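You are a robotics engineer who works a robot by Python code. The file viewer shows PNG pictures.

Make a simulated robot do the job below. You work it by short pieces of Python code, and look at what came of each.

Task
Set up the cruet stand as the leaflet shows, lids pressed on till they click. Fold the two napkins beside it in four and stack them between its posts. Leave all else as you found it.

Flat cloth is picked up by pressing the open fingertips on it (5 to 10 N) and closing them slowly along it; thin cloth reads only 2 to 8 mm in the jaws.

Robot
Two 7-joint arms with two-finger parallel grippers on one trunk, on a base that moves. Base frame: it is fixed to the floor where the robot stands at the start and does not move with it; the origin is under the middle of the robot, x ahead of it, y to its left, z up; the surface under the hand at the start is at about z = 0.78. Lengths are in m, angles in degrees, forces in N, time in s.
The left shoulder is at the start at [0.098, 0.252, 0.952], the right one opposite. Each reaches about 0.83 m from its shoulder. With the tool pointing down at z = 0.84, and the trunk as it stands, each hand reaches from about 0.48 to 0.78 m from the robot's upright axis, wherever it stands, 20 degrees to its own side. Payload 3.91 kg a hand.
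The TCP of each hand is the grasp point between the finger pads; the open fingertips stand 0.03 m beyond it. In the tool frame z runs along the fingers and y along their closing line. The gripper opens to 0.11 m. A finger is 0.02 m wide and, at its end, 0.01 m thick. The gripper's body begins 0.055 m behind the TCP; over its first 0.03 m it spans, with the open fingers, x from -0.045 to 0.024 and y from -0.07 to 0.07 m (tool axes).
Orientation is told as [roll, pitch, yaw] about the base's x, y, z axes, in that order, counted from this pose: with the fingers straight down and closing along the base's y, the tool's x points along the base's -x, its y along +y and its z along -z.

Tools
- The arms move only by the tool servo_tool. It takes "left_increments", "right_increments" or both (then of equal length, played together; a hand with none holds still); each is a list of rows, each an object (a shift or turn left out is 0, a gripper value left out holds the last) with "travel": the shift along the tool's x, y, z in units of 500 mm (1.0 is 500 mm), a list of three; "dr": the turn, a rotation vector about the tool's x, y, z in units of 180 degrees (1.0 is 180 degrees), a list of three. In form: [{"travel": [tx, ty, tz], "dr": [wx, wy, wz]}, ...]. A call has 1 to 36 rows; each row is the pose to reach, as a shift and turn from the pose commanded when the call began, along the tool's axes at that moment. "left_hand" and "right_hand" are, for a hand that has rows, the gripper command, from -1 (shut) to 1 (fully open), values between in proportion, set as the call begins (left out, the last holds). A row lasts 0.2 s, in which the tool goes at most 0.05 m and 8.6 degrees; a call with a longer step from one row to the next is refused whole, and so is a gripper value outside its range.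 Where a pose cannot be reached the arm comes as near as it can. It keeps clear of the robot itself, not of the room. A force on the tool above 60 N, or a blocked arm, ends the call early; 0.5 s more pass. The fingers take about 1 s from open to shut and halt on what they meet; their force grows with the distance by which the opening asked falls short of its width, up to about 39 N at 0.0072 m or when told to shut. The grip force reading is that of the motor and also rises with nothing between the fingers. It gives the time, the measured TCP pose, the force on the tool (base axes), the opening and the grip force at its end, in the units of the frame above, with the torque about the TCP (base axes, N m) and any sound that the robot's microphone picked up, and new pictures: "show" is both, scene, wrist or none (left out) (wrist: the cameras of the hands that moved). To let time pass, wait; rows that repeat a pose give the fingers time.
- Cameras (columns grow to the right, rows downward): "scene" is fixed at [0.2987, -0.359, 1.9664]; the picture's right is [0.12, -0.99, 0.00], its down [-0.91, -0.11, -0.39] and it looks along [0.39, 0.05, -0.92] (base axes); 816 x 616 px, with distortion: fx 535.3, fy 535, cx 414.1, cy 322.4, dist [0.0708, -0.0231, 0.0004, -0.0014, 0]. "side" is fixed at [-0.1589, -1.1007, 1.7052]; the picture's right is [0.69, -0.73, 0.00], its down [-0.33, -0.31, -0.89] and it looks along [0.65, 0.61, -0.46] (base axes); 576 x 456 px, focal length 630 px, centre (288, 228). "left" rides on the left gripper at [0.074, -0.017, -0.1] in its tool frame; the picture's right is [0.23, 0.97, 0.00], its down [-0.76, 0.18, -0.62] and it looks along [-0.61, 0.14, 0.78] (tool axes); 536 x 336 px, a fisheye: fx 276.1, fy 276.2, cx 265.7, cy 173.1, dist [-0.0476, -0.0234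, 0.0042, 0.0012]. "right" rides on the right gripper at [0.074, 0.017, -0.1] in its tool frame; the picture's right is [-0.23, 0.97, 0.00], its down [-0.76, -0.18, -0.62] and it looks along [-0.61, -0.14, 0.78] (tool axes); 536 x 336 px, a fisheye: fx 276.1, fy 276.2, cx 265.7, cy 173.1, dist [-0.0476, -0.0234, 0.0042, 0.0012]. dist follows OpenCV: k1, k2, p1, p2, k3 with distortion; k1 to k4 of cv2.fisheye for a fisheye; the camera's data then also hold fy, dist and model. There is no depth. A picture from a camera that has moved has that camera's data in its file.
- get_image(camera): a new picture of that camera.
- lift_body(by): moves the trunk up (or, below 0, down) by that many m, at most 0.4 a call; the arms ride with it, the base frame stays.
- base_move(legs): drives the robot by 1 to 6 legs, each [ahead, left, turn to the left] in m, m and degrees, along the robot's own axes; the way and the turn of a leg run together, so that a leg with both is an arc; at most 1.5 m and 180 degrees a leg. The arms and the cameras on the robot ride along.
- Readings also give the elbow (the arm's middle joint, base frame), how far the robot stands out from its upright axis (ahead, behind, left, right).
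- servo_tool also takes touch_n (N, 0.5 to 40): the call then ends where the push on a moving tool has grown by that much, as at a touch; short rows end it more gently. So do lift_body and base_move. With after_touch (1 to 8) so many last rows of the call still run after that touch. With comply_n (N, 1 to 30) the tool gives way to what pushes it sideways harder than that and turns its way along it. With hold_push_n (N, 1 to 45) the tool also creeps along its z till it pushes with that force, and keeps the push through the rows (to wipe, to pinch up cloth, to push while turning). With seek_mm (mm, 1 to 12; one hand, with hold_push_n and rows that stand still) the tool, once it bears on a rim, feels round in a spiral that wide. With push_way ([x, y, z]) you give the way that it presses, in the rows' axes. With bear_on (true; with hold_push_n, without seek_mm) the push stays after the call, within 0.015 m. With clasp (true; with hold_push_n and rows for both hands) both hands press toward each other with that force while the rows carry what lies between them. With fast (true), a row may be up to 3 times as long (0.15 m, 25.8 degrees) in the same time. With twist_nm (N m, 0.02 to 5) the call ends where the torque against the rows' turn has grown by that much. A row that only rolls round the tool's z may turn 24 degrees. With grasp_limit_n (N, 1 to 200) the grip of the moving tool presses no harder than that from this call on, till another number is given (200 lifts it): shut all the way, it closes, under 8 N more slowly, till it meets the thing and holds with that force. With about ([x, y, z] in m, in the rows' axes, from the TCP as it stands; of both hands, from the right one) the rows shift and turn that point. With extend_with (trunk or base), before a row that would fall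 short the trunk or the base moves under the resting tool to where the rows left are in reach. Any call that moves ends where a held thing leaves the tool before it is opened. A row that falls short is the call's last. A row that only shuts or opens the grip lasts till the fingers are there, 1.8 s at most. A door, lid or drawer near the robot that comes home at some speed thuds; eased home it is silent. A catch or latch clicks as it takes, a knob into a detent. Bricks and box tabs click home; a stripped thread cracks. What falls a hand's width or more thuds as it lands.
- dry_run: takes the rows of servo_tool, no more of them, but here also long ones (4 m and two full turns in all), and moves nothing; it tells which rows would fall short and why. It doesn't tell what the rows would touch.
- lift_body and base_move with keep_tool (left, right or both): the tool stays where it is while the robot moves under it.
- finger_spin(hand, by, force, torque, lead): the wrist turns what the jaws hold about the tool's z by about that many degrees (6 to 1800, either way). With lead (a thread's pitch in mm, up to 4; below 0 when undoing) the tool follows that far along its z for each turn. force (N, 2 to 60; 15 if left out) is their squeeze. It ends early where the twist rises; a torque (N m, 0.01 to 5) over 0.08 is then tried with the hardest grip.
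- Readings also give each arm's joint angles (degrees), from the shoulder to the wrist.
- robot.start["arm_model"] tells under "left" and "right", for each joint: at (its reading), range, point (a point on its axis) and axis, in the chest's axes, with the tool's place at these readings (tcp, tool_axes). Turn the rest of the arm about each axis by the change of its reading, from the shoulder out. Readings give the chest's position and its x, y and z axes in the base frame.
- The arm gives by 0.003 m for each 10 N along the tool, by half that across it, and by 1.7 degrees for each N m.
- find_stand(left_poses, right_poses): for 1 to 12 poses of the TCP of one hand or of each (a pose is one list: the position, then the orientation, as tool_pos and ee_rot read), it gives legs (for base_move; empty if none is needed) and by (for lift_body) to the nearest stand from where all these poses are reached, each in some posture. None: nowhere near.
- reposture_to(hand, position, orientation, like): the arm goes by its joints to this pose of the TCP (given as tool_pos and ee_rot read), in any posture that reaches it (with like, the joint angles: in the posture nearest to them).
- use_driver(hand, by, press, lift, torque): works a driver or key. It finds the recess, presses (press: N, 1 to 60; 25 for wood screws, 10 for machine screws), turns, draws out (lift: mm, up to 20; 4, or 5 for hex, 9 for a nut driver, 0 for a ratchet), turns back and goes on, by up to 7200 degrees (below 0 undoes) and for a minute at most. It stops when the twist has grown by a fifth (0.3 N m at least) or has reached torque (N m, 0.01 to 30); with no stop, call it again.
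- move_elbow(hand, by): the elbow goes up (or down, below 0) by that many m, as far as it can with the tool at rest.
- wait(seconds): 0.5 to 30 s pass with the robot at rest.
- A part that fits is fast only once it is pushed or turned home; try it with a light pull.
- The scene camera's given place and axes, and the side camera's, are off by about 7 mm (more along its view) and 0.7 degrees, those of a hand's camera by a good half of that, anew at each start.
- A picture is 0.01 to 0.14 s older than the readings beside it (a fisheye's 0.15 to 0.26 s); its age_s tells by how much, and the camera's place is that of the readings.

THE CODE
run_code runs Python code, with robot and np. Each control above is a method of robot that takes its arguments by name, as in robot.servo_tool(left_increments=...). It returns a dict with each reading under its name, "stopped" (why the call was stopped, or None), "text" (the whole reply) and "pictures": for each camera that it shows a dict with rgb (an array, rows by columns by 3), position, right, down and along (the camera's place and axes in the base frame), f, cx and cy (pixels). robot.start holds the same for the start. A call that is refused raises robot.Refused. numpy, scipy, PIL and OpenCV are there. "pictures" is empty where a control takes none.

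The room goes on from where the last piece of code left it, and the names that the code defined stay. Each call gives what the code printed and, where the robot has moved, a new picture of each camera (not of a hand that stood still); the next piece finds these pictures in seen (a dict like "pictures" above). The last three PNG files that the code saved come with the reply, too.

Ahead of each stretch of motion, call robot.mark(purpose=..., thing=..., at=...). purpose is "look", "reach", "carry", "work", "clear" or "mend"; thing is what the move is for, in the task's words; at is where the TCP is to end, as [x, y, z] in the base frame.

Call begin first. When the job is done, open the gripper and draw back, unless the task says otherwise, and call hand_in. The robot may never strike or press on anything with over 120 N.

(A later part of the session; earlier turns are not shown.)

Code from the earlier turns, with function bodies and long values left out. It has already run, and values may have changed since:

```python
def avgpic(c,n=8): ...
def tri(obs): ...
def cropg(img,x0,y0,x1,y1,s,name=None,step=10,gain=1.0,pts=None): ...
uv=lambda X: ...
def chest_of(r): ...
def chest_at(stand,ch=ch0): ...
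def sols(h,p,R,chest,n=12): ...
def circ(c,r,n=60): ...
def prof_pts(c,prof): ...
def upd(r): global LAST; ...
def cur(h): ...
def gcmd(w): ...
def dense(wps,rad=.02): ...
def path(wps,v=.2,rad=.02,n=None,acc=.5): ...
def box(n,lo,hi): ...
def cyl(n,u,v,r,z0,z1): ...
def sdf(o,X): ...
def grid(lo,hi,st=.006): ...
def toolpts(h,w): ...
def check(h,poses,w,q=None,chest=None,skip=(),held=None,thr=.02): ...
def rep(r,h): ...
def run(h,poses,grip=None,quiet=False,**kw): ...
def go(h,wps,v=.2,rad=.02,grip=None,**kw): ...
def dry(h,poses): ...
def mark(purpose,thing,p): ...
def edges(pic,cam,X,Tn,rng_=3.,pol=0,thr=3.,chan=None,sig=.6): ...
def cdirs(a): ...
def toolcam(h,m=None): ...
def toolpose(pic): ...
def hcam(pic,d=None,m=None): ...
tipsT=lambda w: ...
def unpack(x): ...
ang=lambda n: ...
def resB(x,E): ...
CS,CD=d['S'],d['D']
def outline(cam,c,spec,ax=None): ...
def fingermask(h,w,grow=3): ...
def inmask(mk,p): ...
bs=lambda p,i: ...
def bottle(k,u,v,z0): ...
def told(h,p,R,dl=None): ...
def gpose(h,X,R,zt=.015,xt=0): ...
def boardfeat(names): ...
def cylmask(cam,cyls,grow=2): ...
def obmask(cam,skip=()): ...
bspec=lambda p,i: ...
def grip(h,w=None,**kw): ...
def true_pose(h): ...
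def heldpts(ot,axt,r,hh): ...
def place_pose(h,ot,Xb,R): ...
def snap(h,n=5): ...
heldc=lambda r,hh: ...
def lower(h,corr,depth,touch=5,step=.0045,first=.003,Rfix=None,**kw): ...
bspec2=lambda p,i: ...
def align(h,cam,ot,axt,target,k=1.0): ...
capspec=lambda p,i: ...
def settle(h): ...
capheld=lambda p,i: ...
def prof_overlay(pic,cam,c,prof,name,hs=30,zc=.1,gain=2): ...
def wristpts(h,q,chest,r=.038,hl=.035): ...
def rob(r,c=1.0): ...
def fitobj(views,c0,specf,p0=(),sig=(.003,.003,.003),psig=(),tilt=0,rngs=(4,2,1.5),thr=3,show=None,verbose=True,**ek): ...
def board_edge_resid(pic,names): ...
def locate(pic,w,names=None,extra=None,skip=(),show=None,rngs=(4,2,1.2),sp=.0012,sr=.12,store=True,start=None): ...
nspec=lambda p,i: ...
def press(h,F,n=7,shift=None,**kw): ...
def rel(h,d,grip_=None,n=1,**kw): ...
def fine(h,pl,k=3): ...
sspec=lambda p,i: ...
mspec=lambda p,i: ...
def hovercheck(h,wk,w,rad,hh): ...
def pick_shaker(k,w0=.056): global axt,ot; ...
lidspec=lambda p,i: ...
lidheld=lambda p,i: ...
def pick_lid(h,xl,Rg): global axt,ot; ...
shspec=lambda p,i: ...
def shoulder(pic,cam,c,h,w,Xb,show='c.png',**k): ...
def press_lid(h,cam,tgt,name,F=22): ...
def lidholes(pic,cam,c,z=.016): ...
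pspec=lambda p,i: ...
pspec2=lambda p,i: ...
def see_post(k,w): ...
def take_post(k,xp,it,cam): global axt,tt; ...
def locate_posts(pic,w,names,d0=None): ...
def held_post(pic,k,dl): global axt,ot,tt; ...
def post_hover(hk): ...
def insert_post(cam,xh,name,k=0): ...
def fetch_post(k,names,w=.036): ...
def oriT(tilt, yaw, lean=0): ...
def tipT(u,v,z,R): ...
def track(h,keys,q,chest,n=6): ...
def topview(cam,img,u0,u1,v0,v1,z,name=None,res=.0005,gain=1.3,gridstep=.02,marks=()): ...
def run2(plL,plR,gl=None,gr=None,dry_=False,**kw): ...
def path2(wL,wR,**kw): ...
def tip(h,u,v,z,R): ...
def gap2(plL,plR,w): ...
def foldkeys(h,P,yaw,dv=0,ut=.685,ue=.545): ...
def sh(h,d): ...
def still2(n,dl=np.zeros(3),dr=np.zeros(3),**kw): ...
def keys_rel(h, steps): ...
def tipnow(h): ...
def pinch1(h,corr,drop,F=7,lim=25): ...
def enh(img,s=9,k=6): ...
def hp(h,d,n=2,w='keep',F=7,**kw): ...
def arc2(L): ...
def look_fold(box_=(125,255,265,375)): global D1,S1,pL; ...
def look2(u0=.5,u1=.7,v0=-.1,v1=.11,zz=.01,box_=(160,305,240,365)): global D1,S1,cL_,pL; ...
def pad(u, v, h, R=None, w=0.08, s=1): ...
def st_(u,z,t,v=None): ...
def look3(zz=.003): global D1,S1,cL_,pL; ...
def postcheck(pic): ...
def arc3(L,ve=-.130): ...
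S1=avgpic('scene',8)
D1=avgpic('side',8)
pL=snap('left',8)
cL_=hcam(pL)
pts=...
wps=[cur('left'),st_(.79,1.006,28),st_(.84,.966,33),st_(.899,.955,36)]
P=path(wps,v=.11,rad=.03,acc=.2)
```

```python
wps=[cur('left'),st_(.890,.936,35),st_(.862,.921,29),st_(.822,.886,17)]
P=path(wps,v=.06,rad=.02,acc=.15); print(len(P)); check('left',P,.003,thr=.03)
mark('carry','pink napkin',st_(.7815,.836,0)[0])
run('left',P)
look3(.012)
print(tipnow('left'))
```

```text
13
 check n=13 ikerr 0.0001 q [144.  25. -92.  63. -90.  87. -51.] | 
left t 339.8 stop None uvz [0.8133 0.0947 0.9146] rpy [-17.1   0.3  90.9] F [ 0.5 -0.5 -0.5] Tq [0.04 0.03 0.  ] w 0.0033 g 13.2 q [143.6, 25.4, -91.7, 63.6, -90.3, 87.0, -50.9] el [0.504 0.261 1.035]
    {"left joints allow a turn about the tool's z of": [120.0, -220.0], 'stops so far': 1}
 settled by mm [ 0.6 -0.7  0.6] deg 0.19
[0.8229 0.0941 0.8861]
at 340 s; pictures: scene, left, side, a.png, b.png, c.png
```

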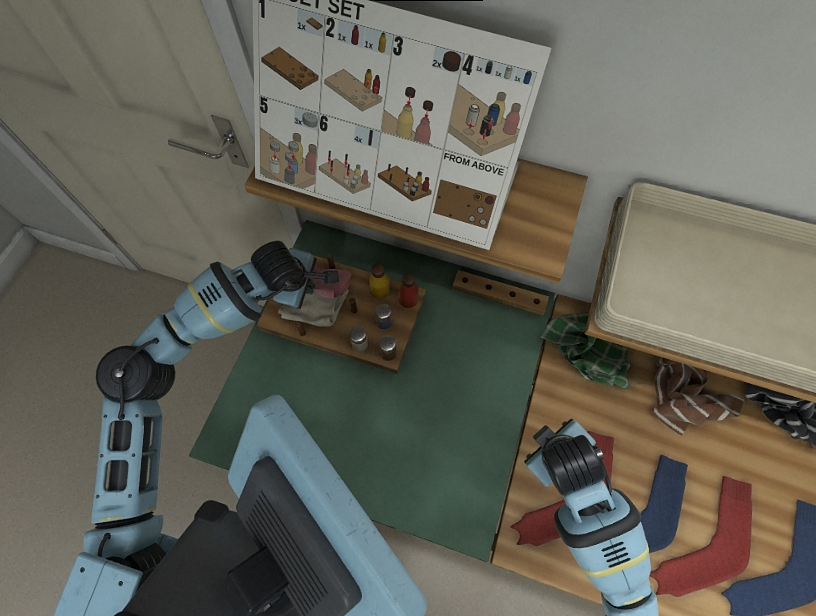

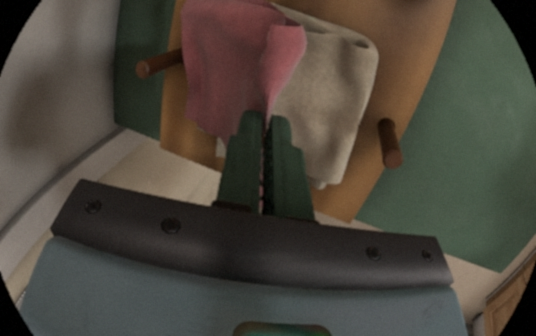

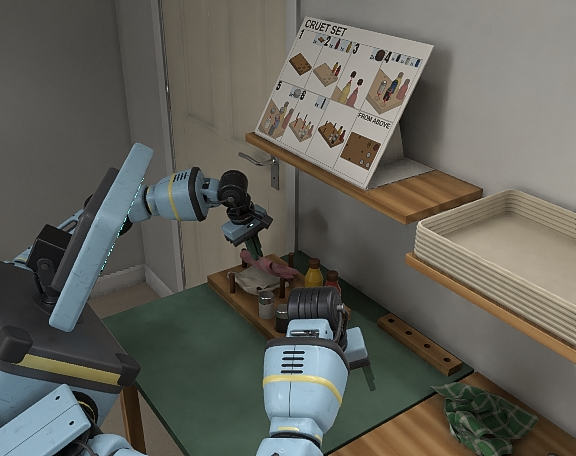

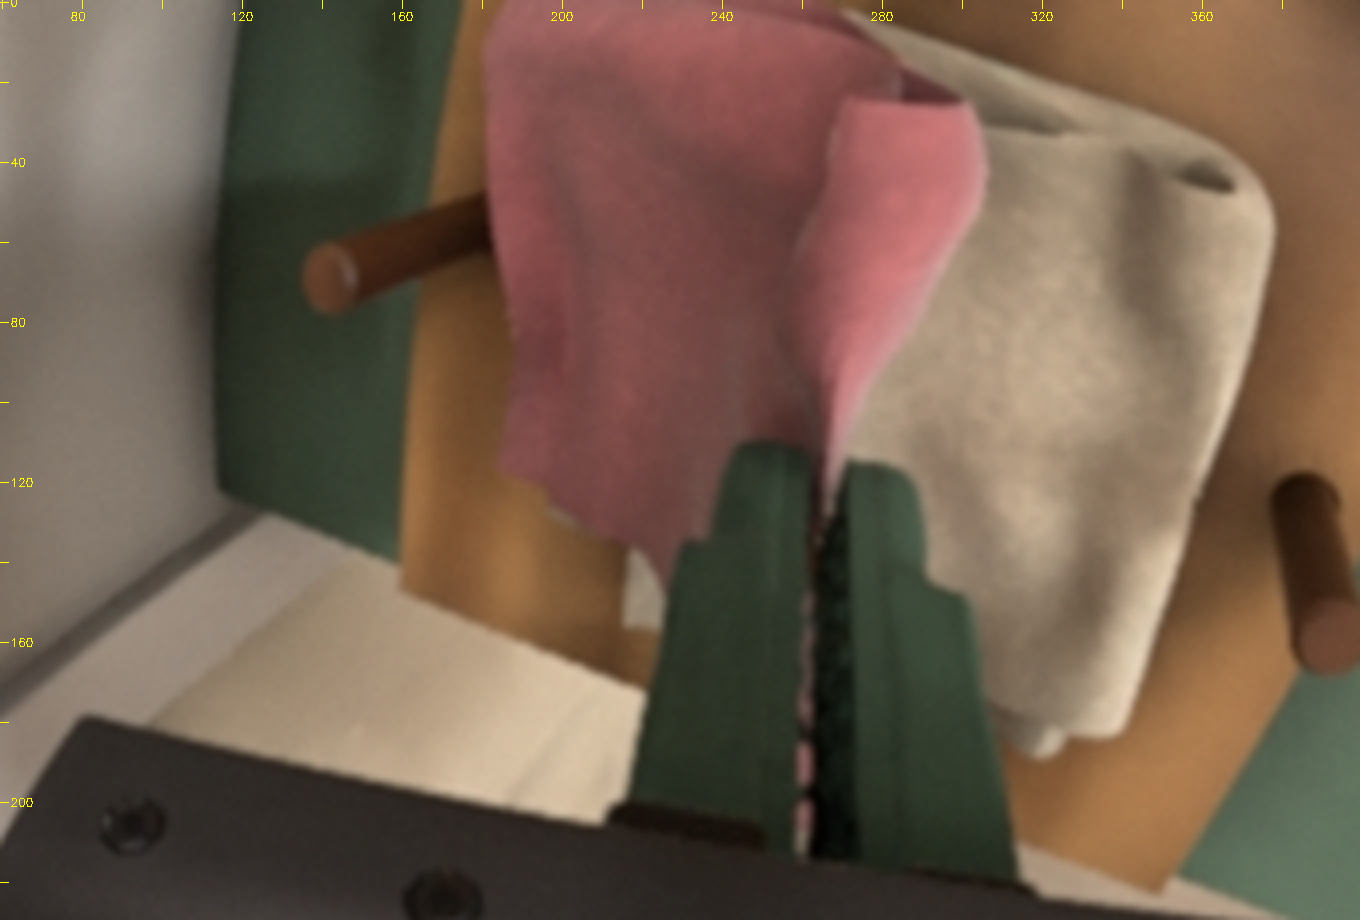

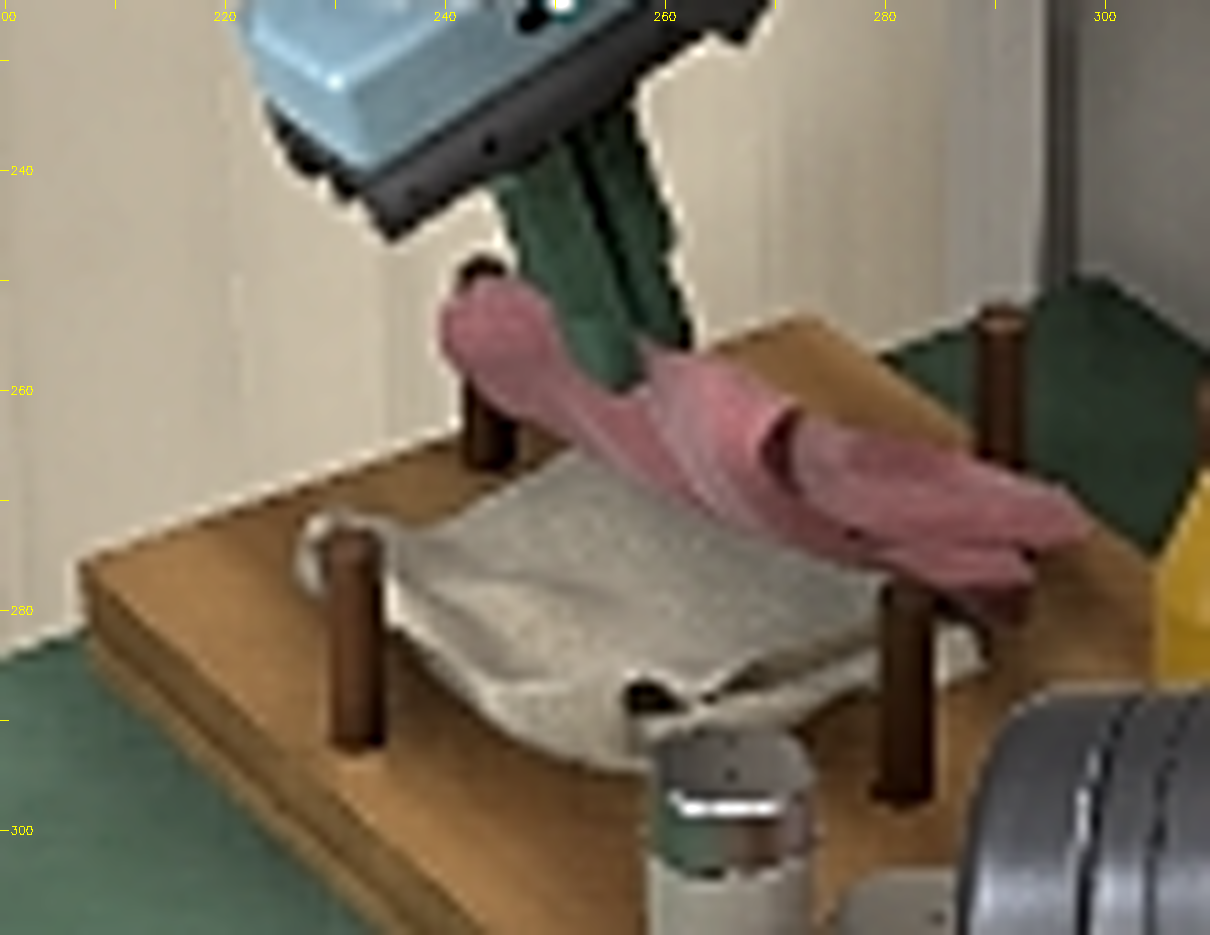

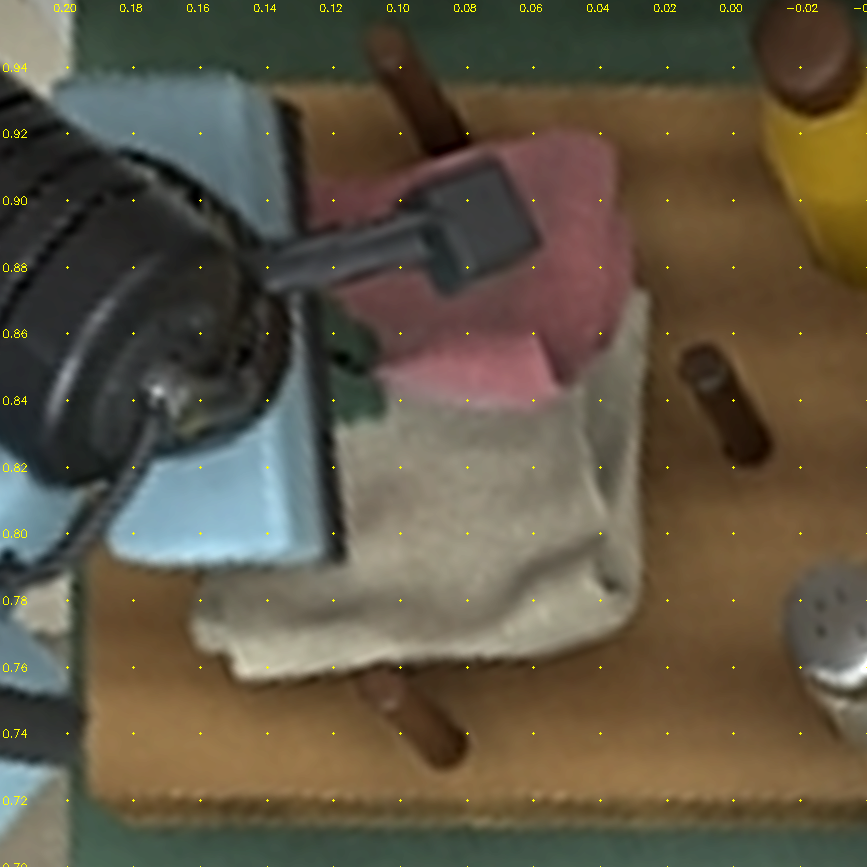

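```python
wps=[cur('left'),st_(.795,.857,6),st_(.7815,.831,0)]
P=path(wps,v=.06,rad=.02,acc=.15); print(len(P)); check('left',P,.003,thr=.03)
mark('carry','pink napkin',P[-1][0])
run('left',P)
look3(.012)
postcheck(pL)
print(tipnow('left'))
```

```text
11
 check n=11 ikerr 0.0001 q [139.  23. -92.  58. -82.  97. -54.] | fing-PF 0.014@10, fing-board 0.022@10
left t 342.9 stop None uvz [0.7806 0.0943 0.8605] rpy [ 0.   0.2 90.8] F [0.1 0.3 0.1] Tq [-0.04 -0.02  0.  ] w 0.0033 g 13.3 q [138.7, 22.9, -92.0, 58.1, -82.8, 96.7, -53.8] el [0.515 0.247 1.01 ]
    {"left joints allow a turn about the tool's z of": [110.0, -230.0], 'stops so far': 1}
 settled by mm [ 0.7 -0.5  0.4] deg 0.19
[0.7813 0.0938 0.831 ]
at 343 s; pictures: scene, left, side, b.png, c.png, d.png
```

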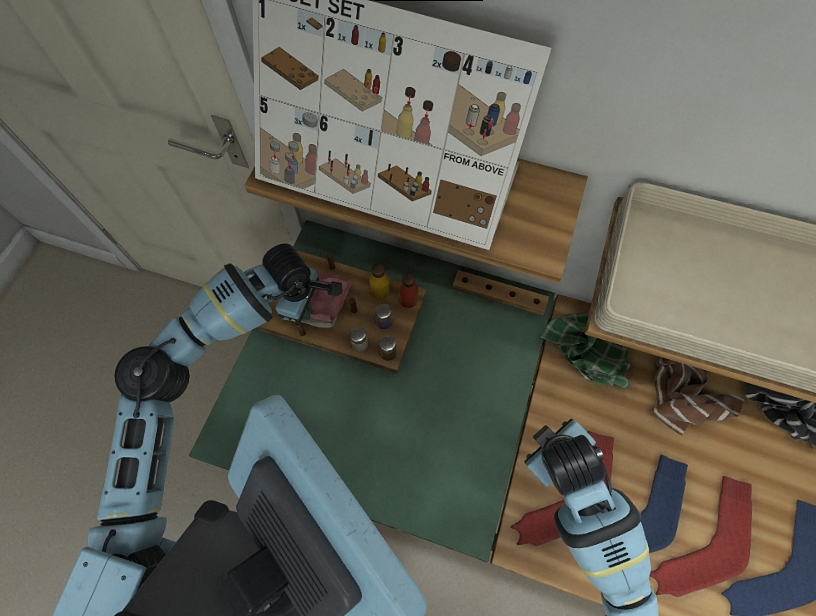

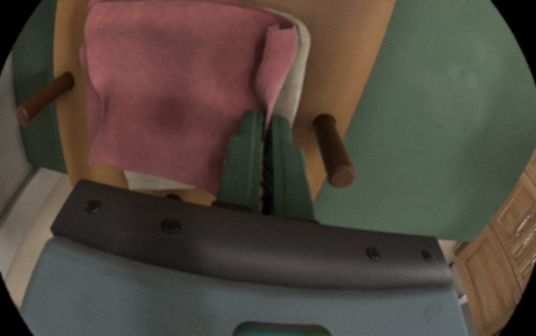

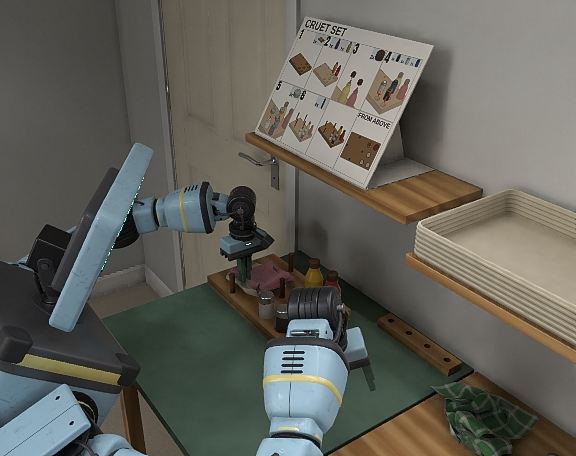

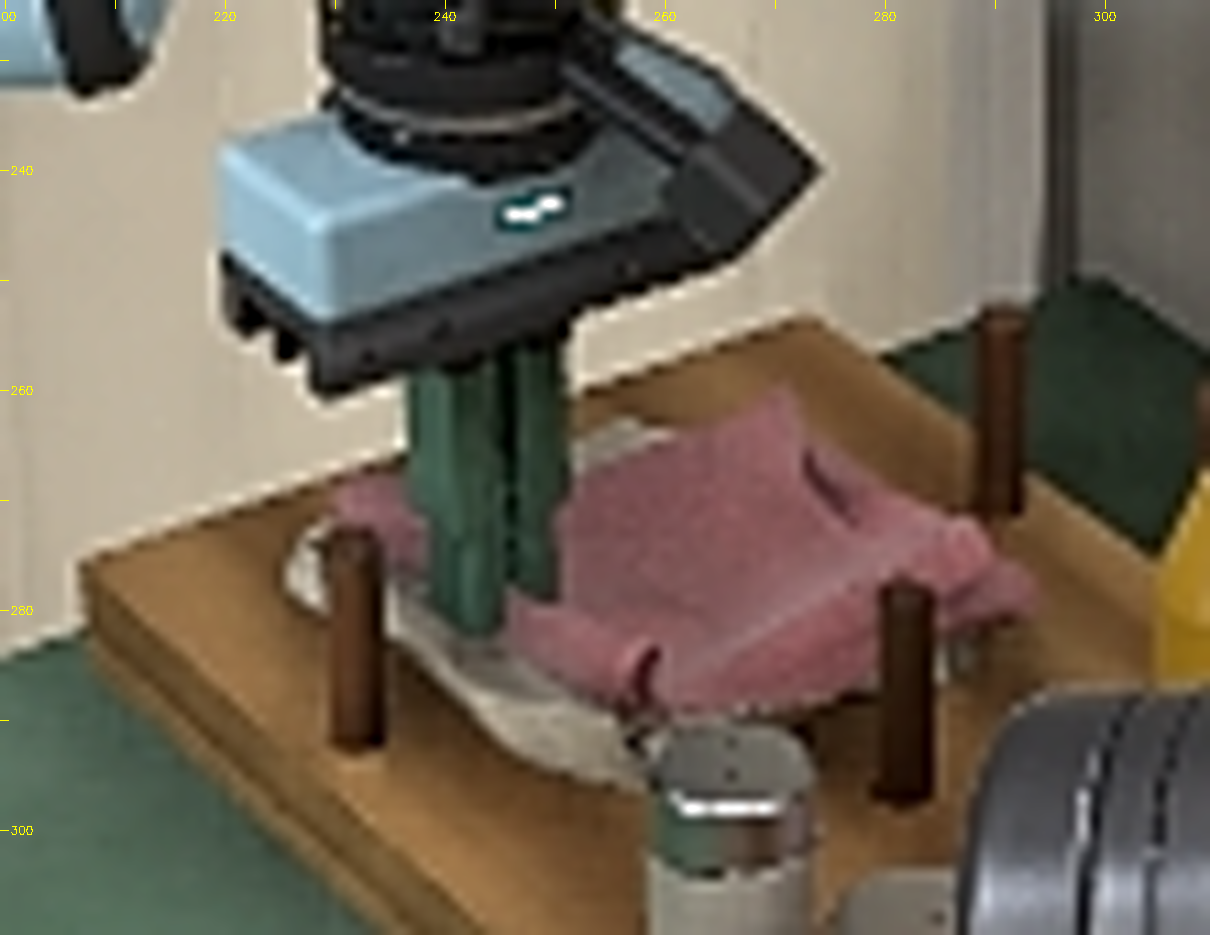

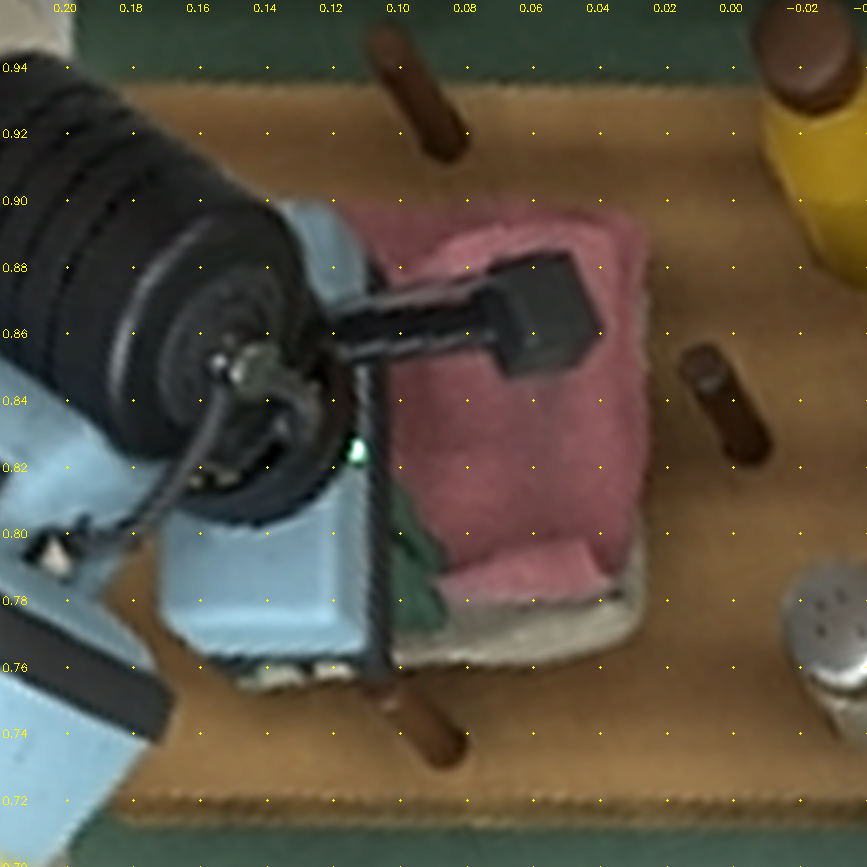

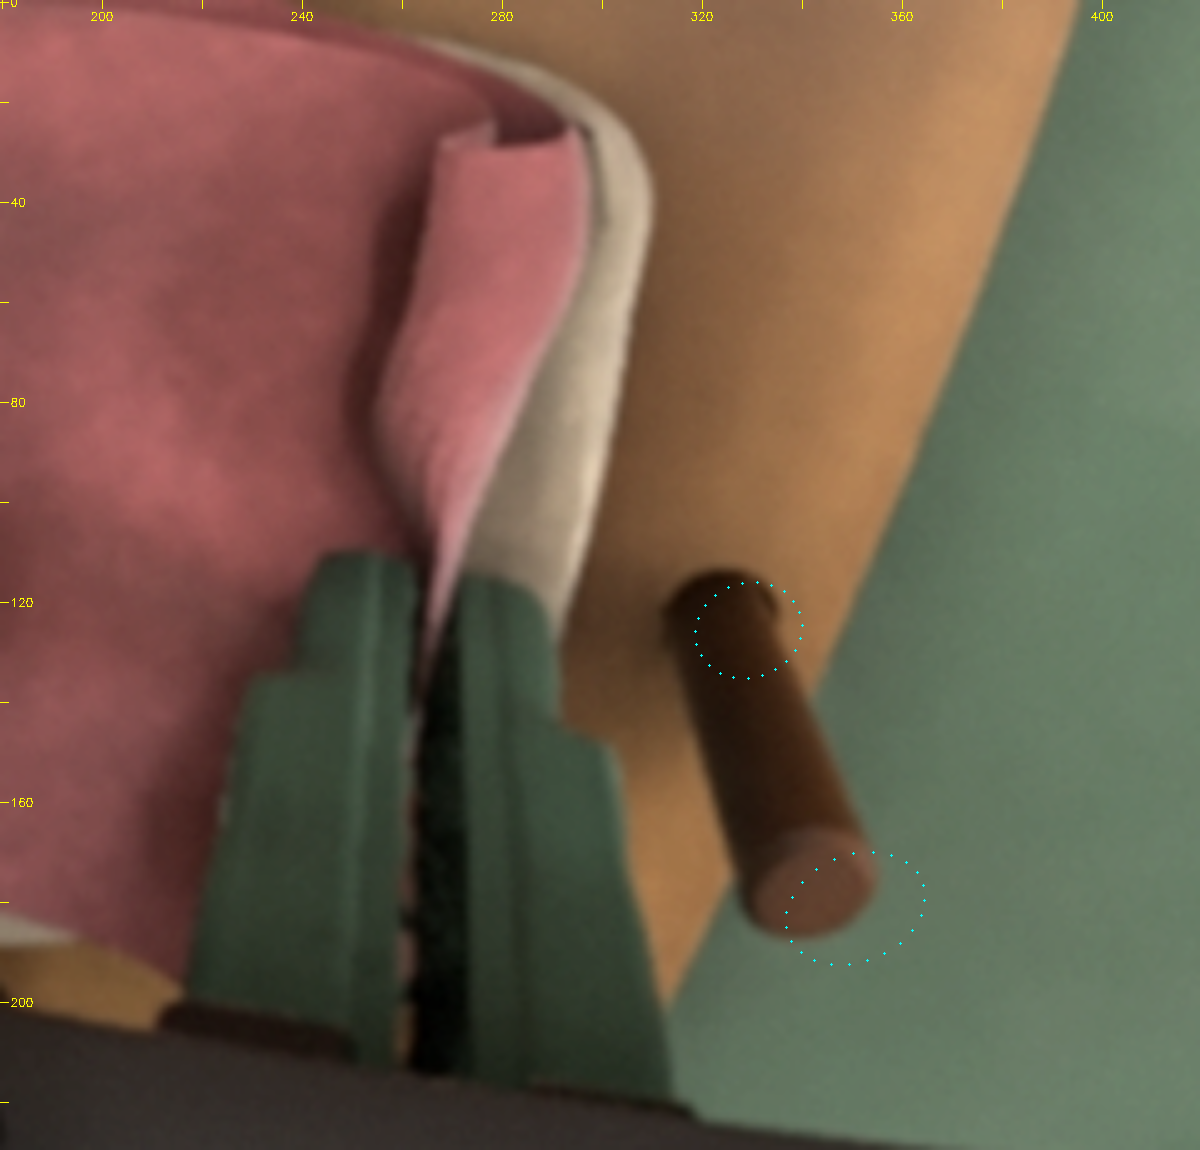

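```python
P=[st_(.783,.8315,0)]*2
mark('clear','pink napkin',P[-1][0])
run('left',P,gcmd(.014))
look3(.012)
cropg(pL['rgb'],180,0,420,230,5,'c.png',step=20,gain=1.4)
print(tipnow('left'))
```

```text
left t 344.0 stop None uvz [0.7824 0.0939 0.861 ] rpy [ 0.   0.2 90.8] F [0.2 0.  0.1] Tq [-0.02  0.02  0.02] w 0.0145 g 0.0 q [138.7, 22.5, -92.0, 57.3, -82.8, 96.8, -54.3] el [0.515 0.245 1.01 ]
    {"left joints allow a turn about the tool's z of": [110.0, -230.0], 'stops so far': 1}
 settled by mm [ 0.9 -0.6  0.3] deg 0.19
[0.7833 0.0933 0.8312]
at 345 s; pictures: scene, left, side, a.png, b.png, c.png
```

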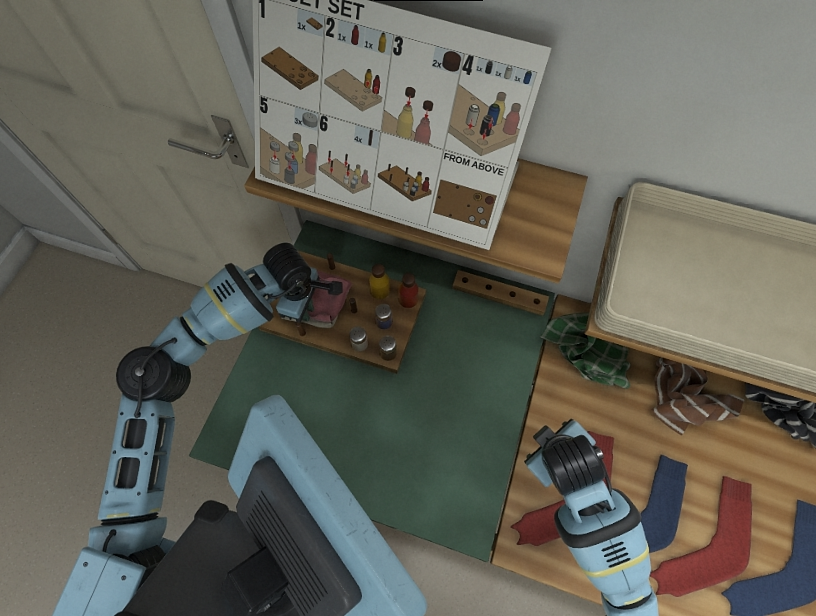

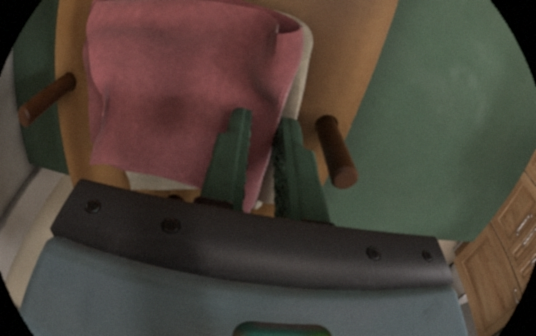

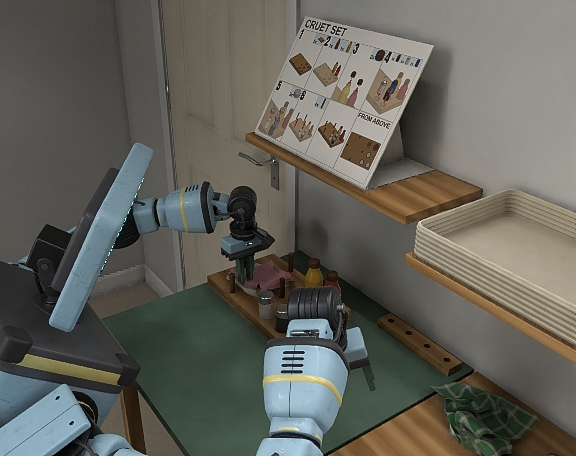

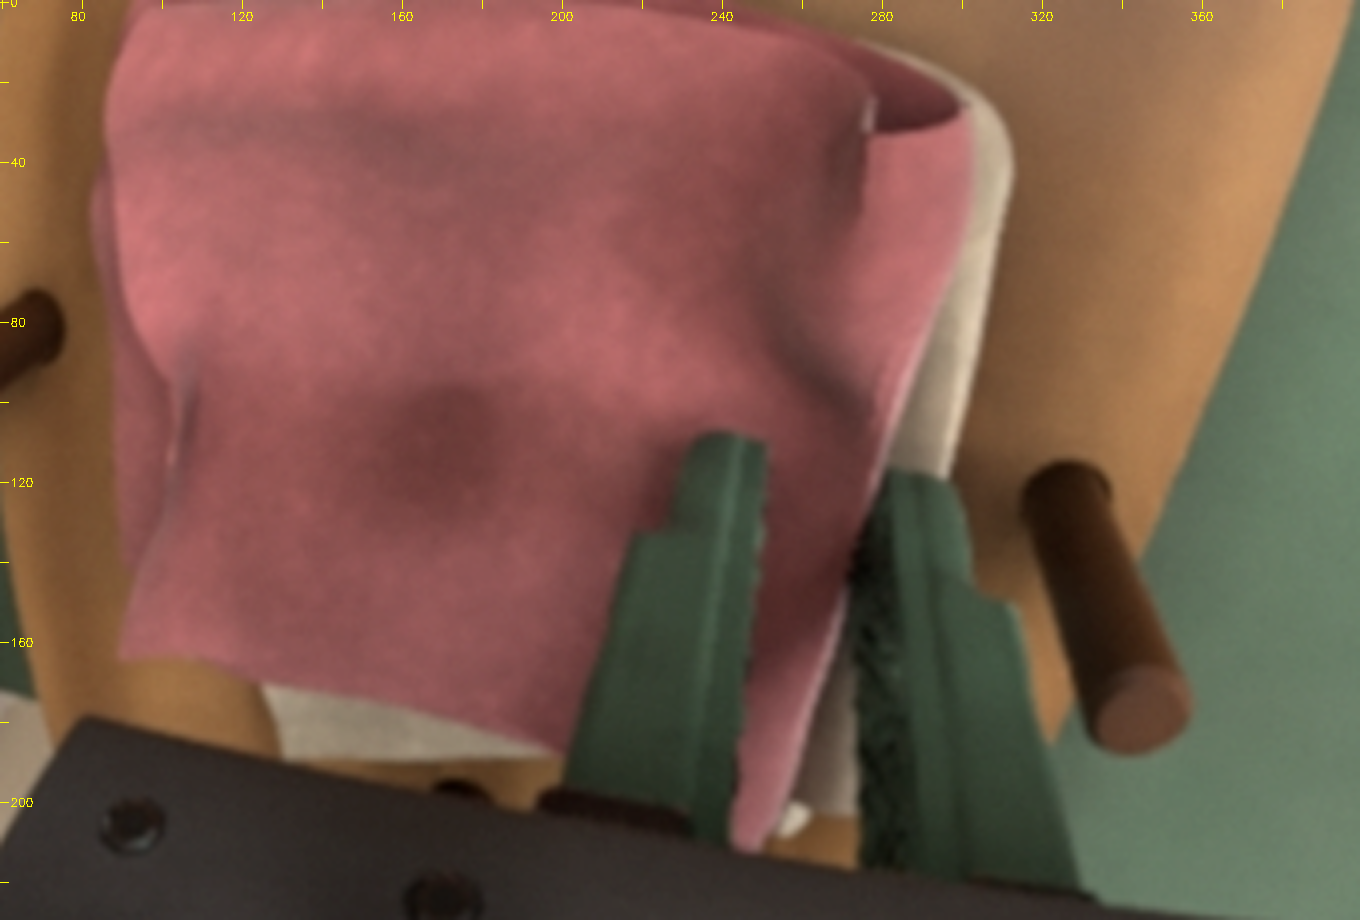

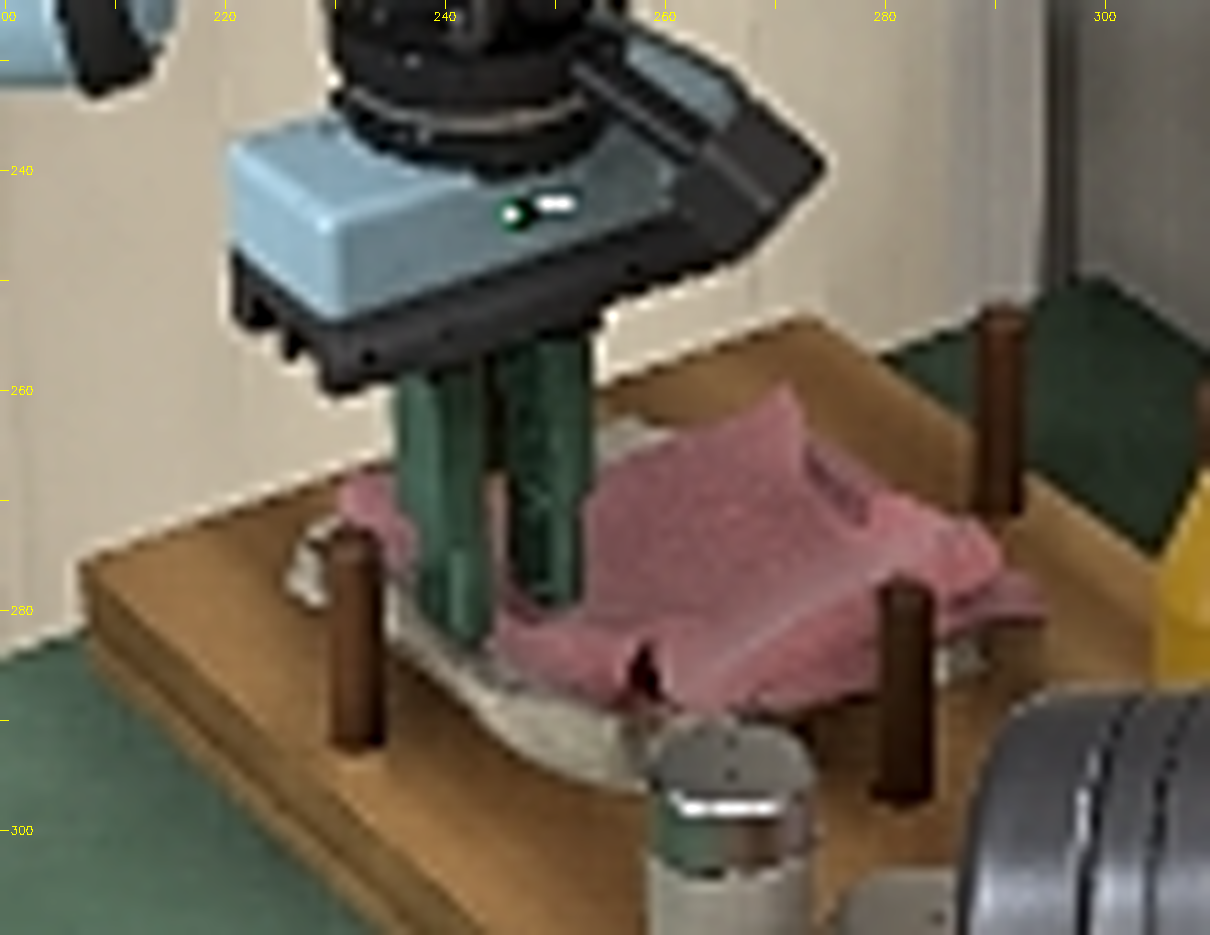

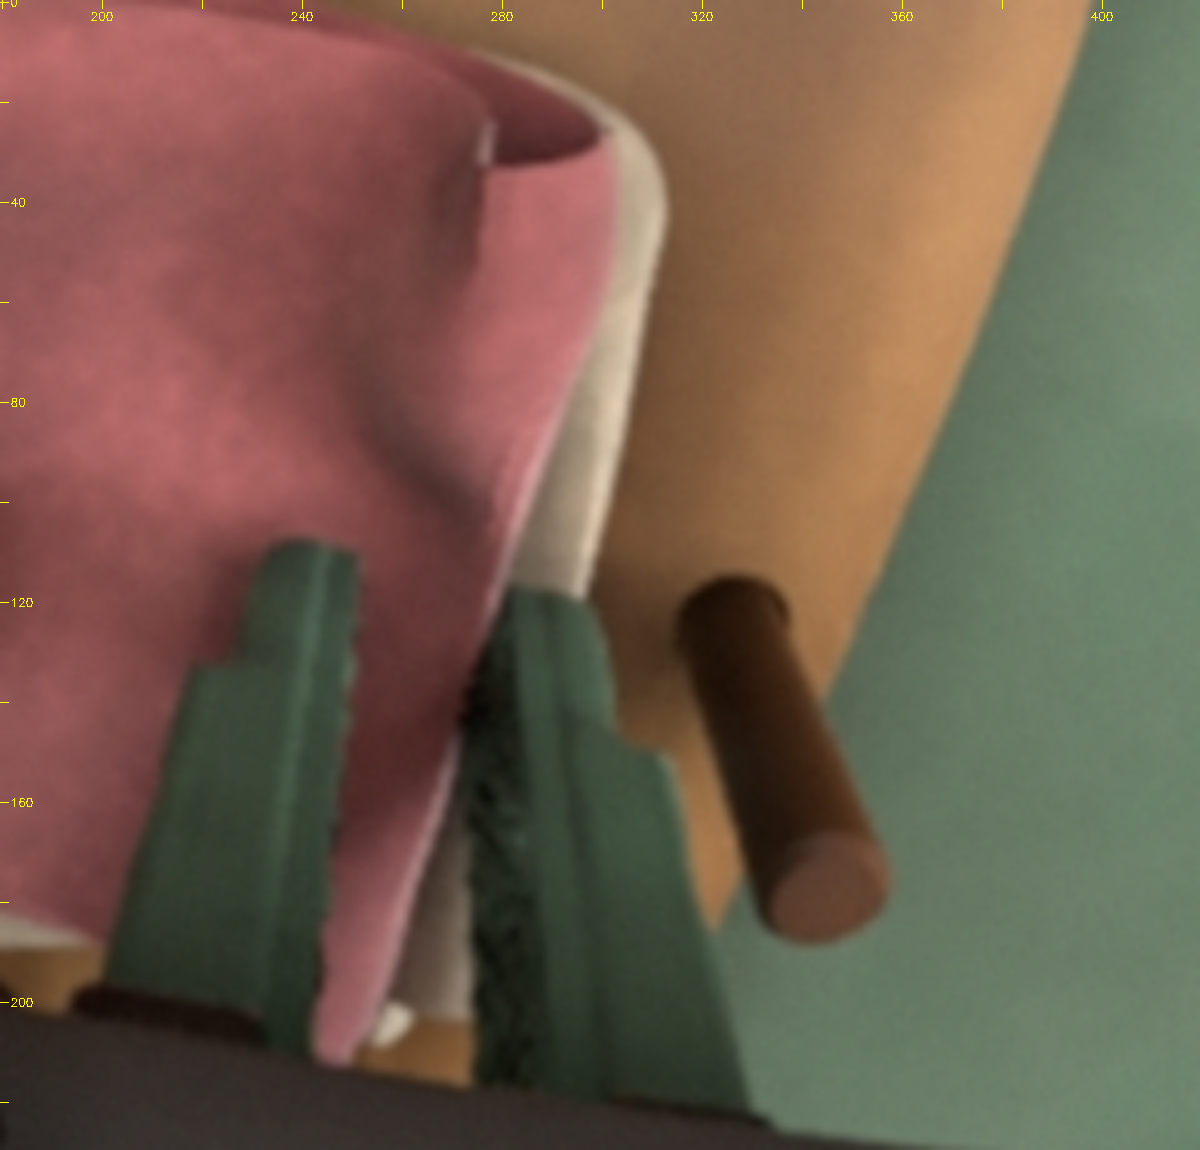

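```python
wps=[cur('left'),st_(.7835,.90,0)]
P=path(wps,v=.08,rad=.02,acc=.2); print(len(P))
mark('clear','pink napkin',P[-1][0])
run('left',P)
look3(.02)
print(tipnow('left'))
```

```text
7
left t 346.3 stop None uvz [0.7823 0.0944 0.9304] rpy [ 0.1 -0.2 90.9] F [ 0.3 -0.3 -0.1] Tq [0.03 0.03 0.03] w 0.0145 g 0.1 q [144.4, 18.9, -90.3, 49.6, -81.5, 103.8, -57.6] el [0.513 0.224 1.044]
    {"left joints allow a turn about the tool's z of": [110.0, -230.0], 'stops so far': 1}
 settled by mm [ 0.7 -0.7  0.4] deg 0.19
[0.7828 0.0938 0.9006]
at 347 s; pictures: scene, left, side, a.png, b.png, c.png
```

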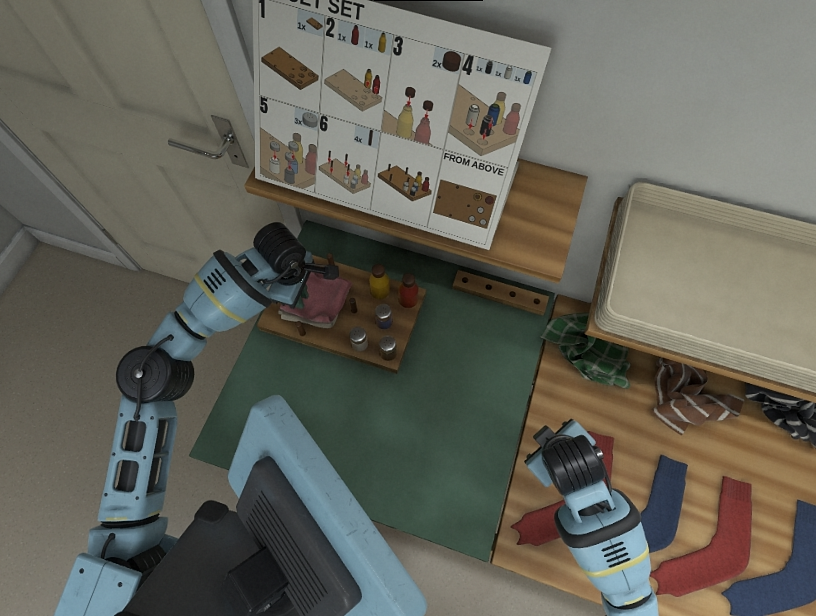

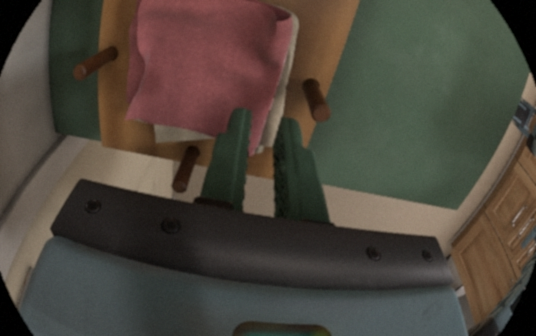

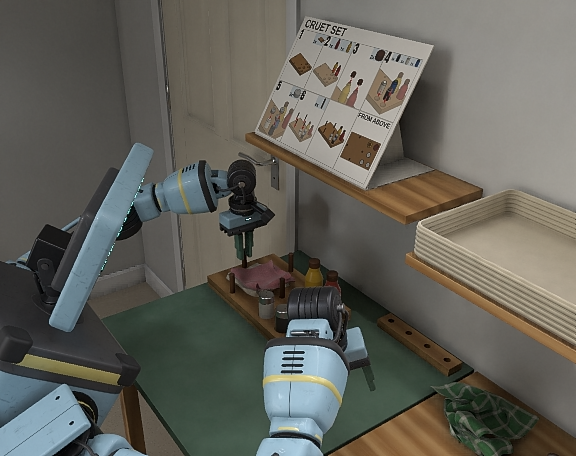

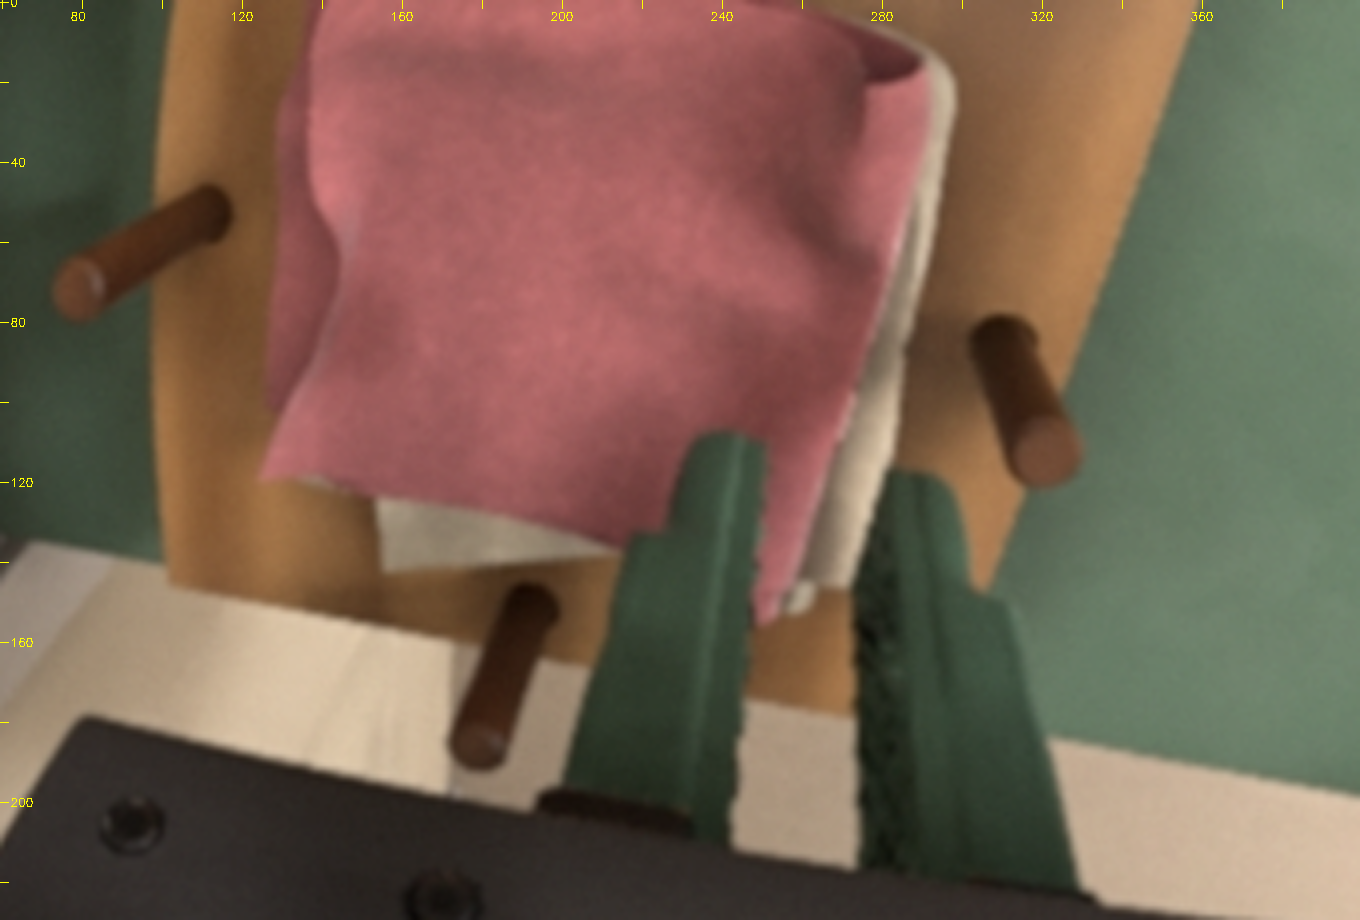

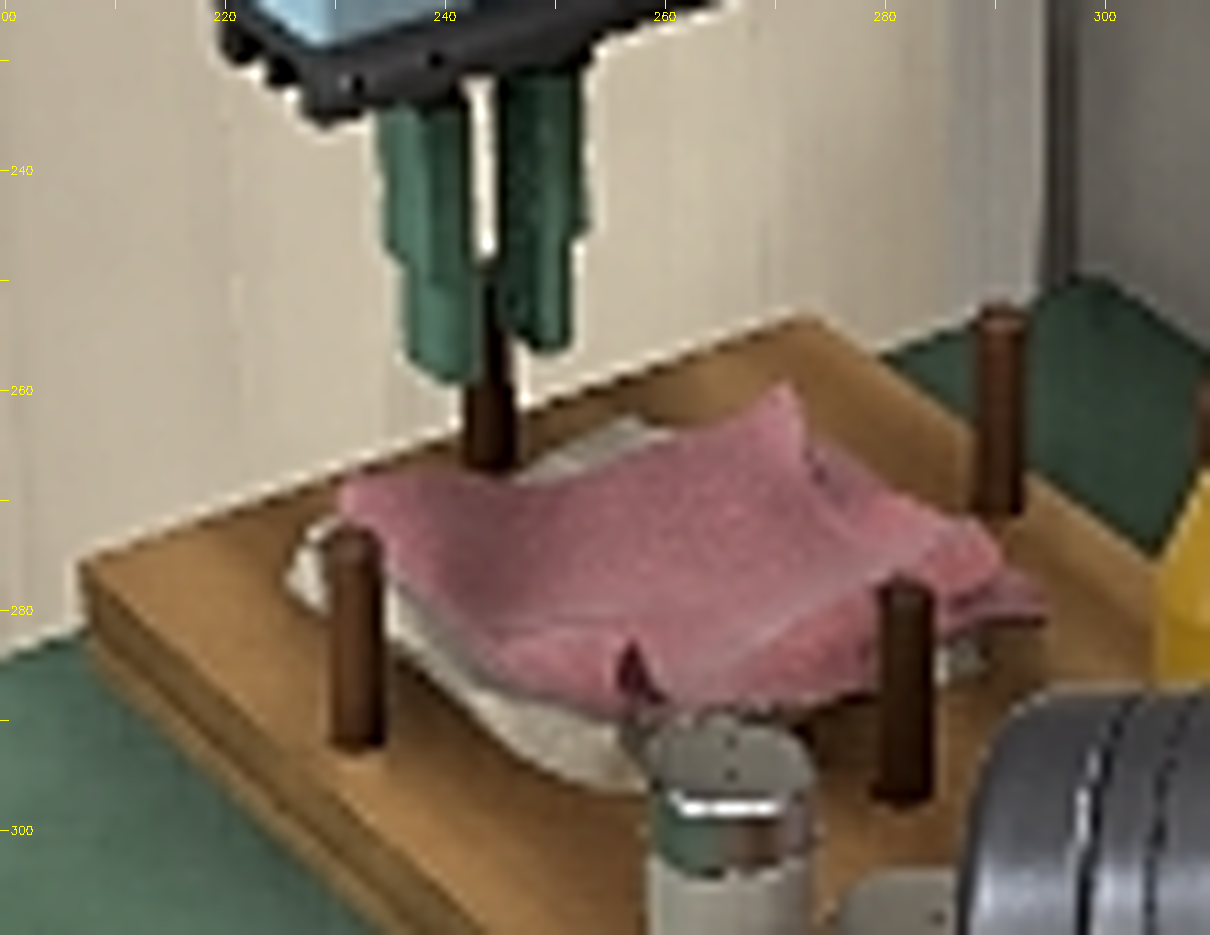

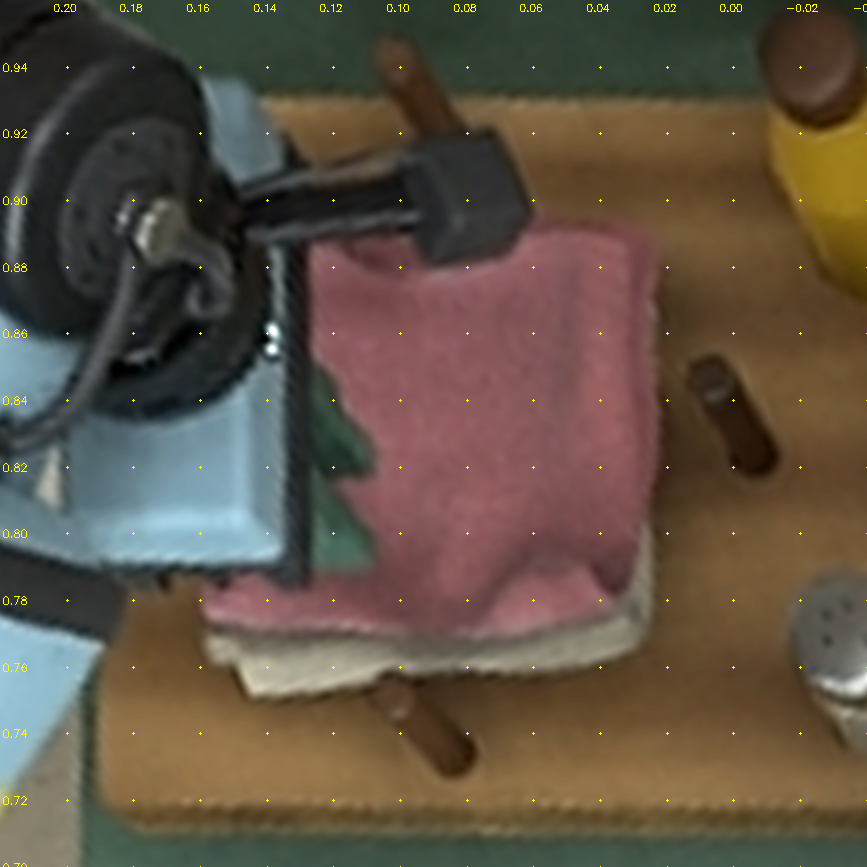

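```python
S1=avgpic('scene',10); D1=avgpic('side',10); pL=snap('left',8); cL_=hcam(pL)
cropg(S1['rgb'],270,255,365,340,12,'c.png',step=5,gain=1.8)
cropg(pL['rgb'],110,0,320,170,6,'a.png',step=10,gain=1.4)
cropg(D1['rgb'],220,250,302,302,15,'b.png',step=5,gain=1.7)
```

```text
at 347 s; pictures: c.png, a.png, b.png
```

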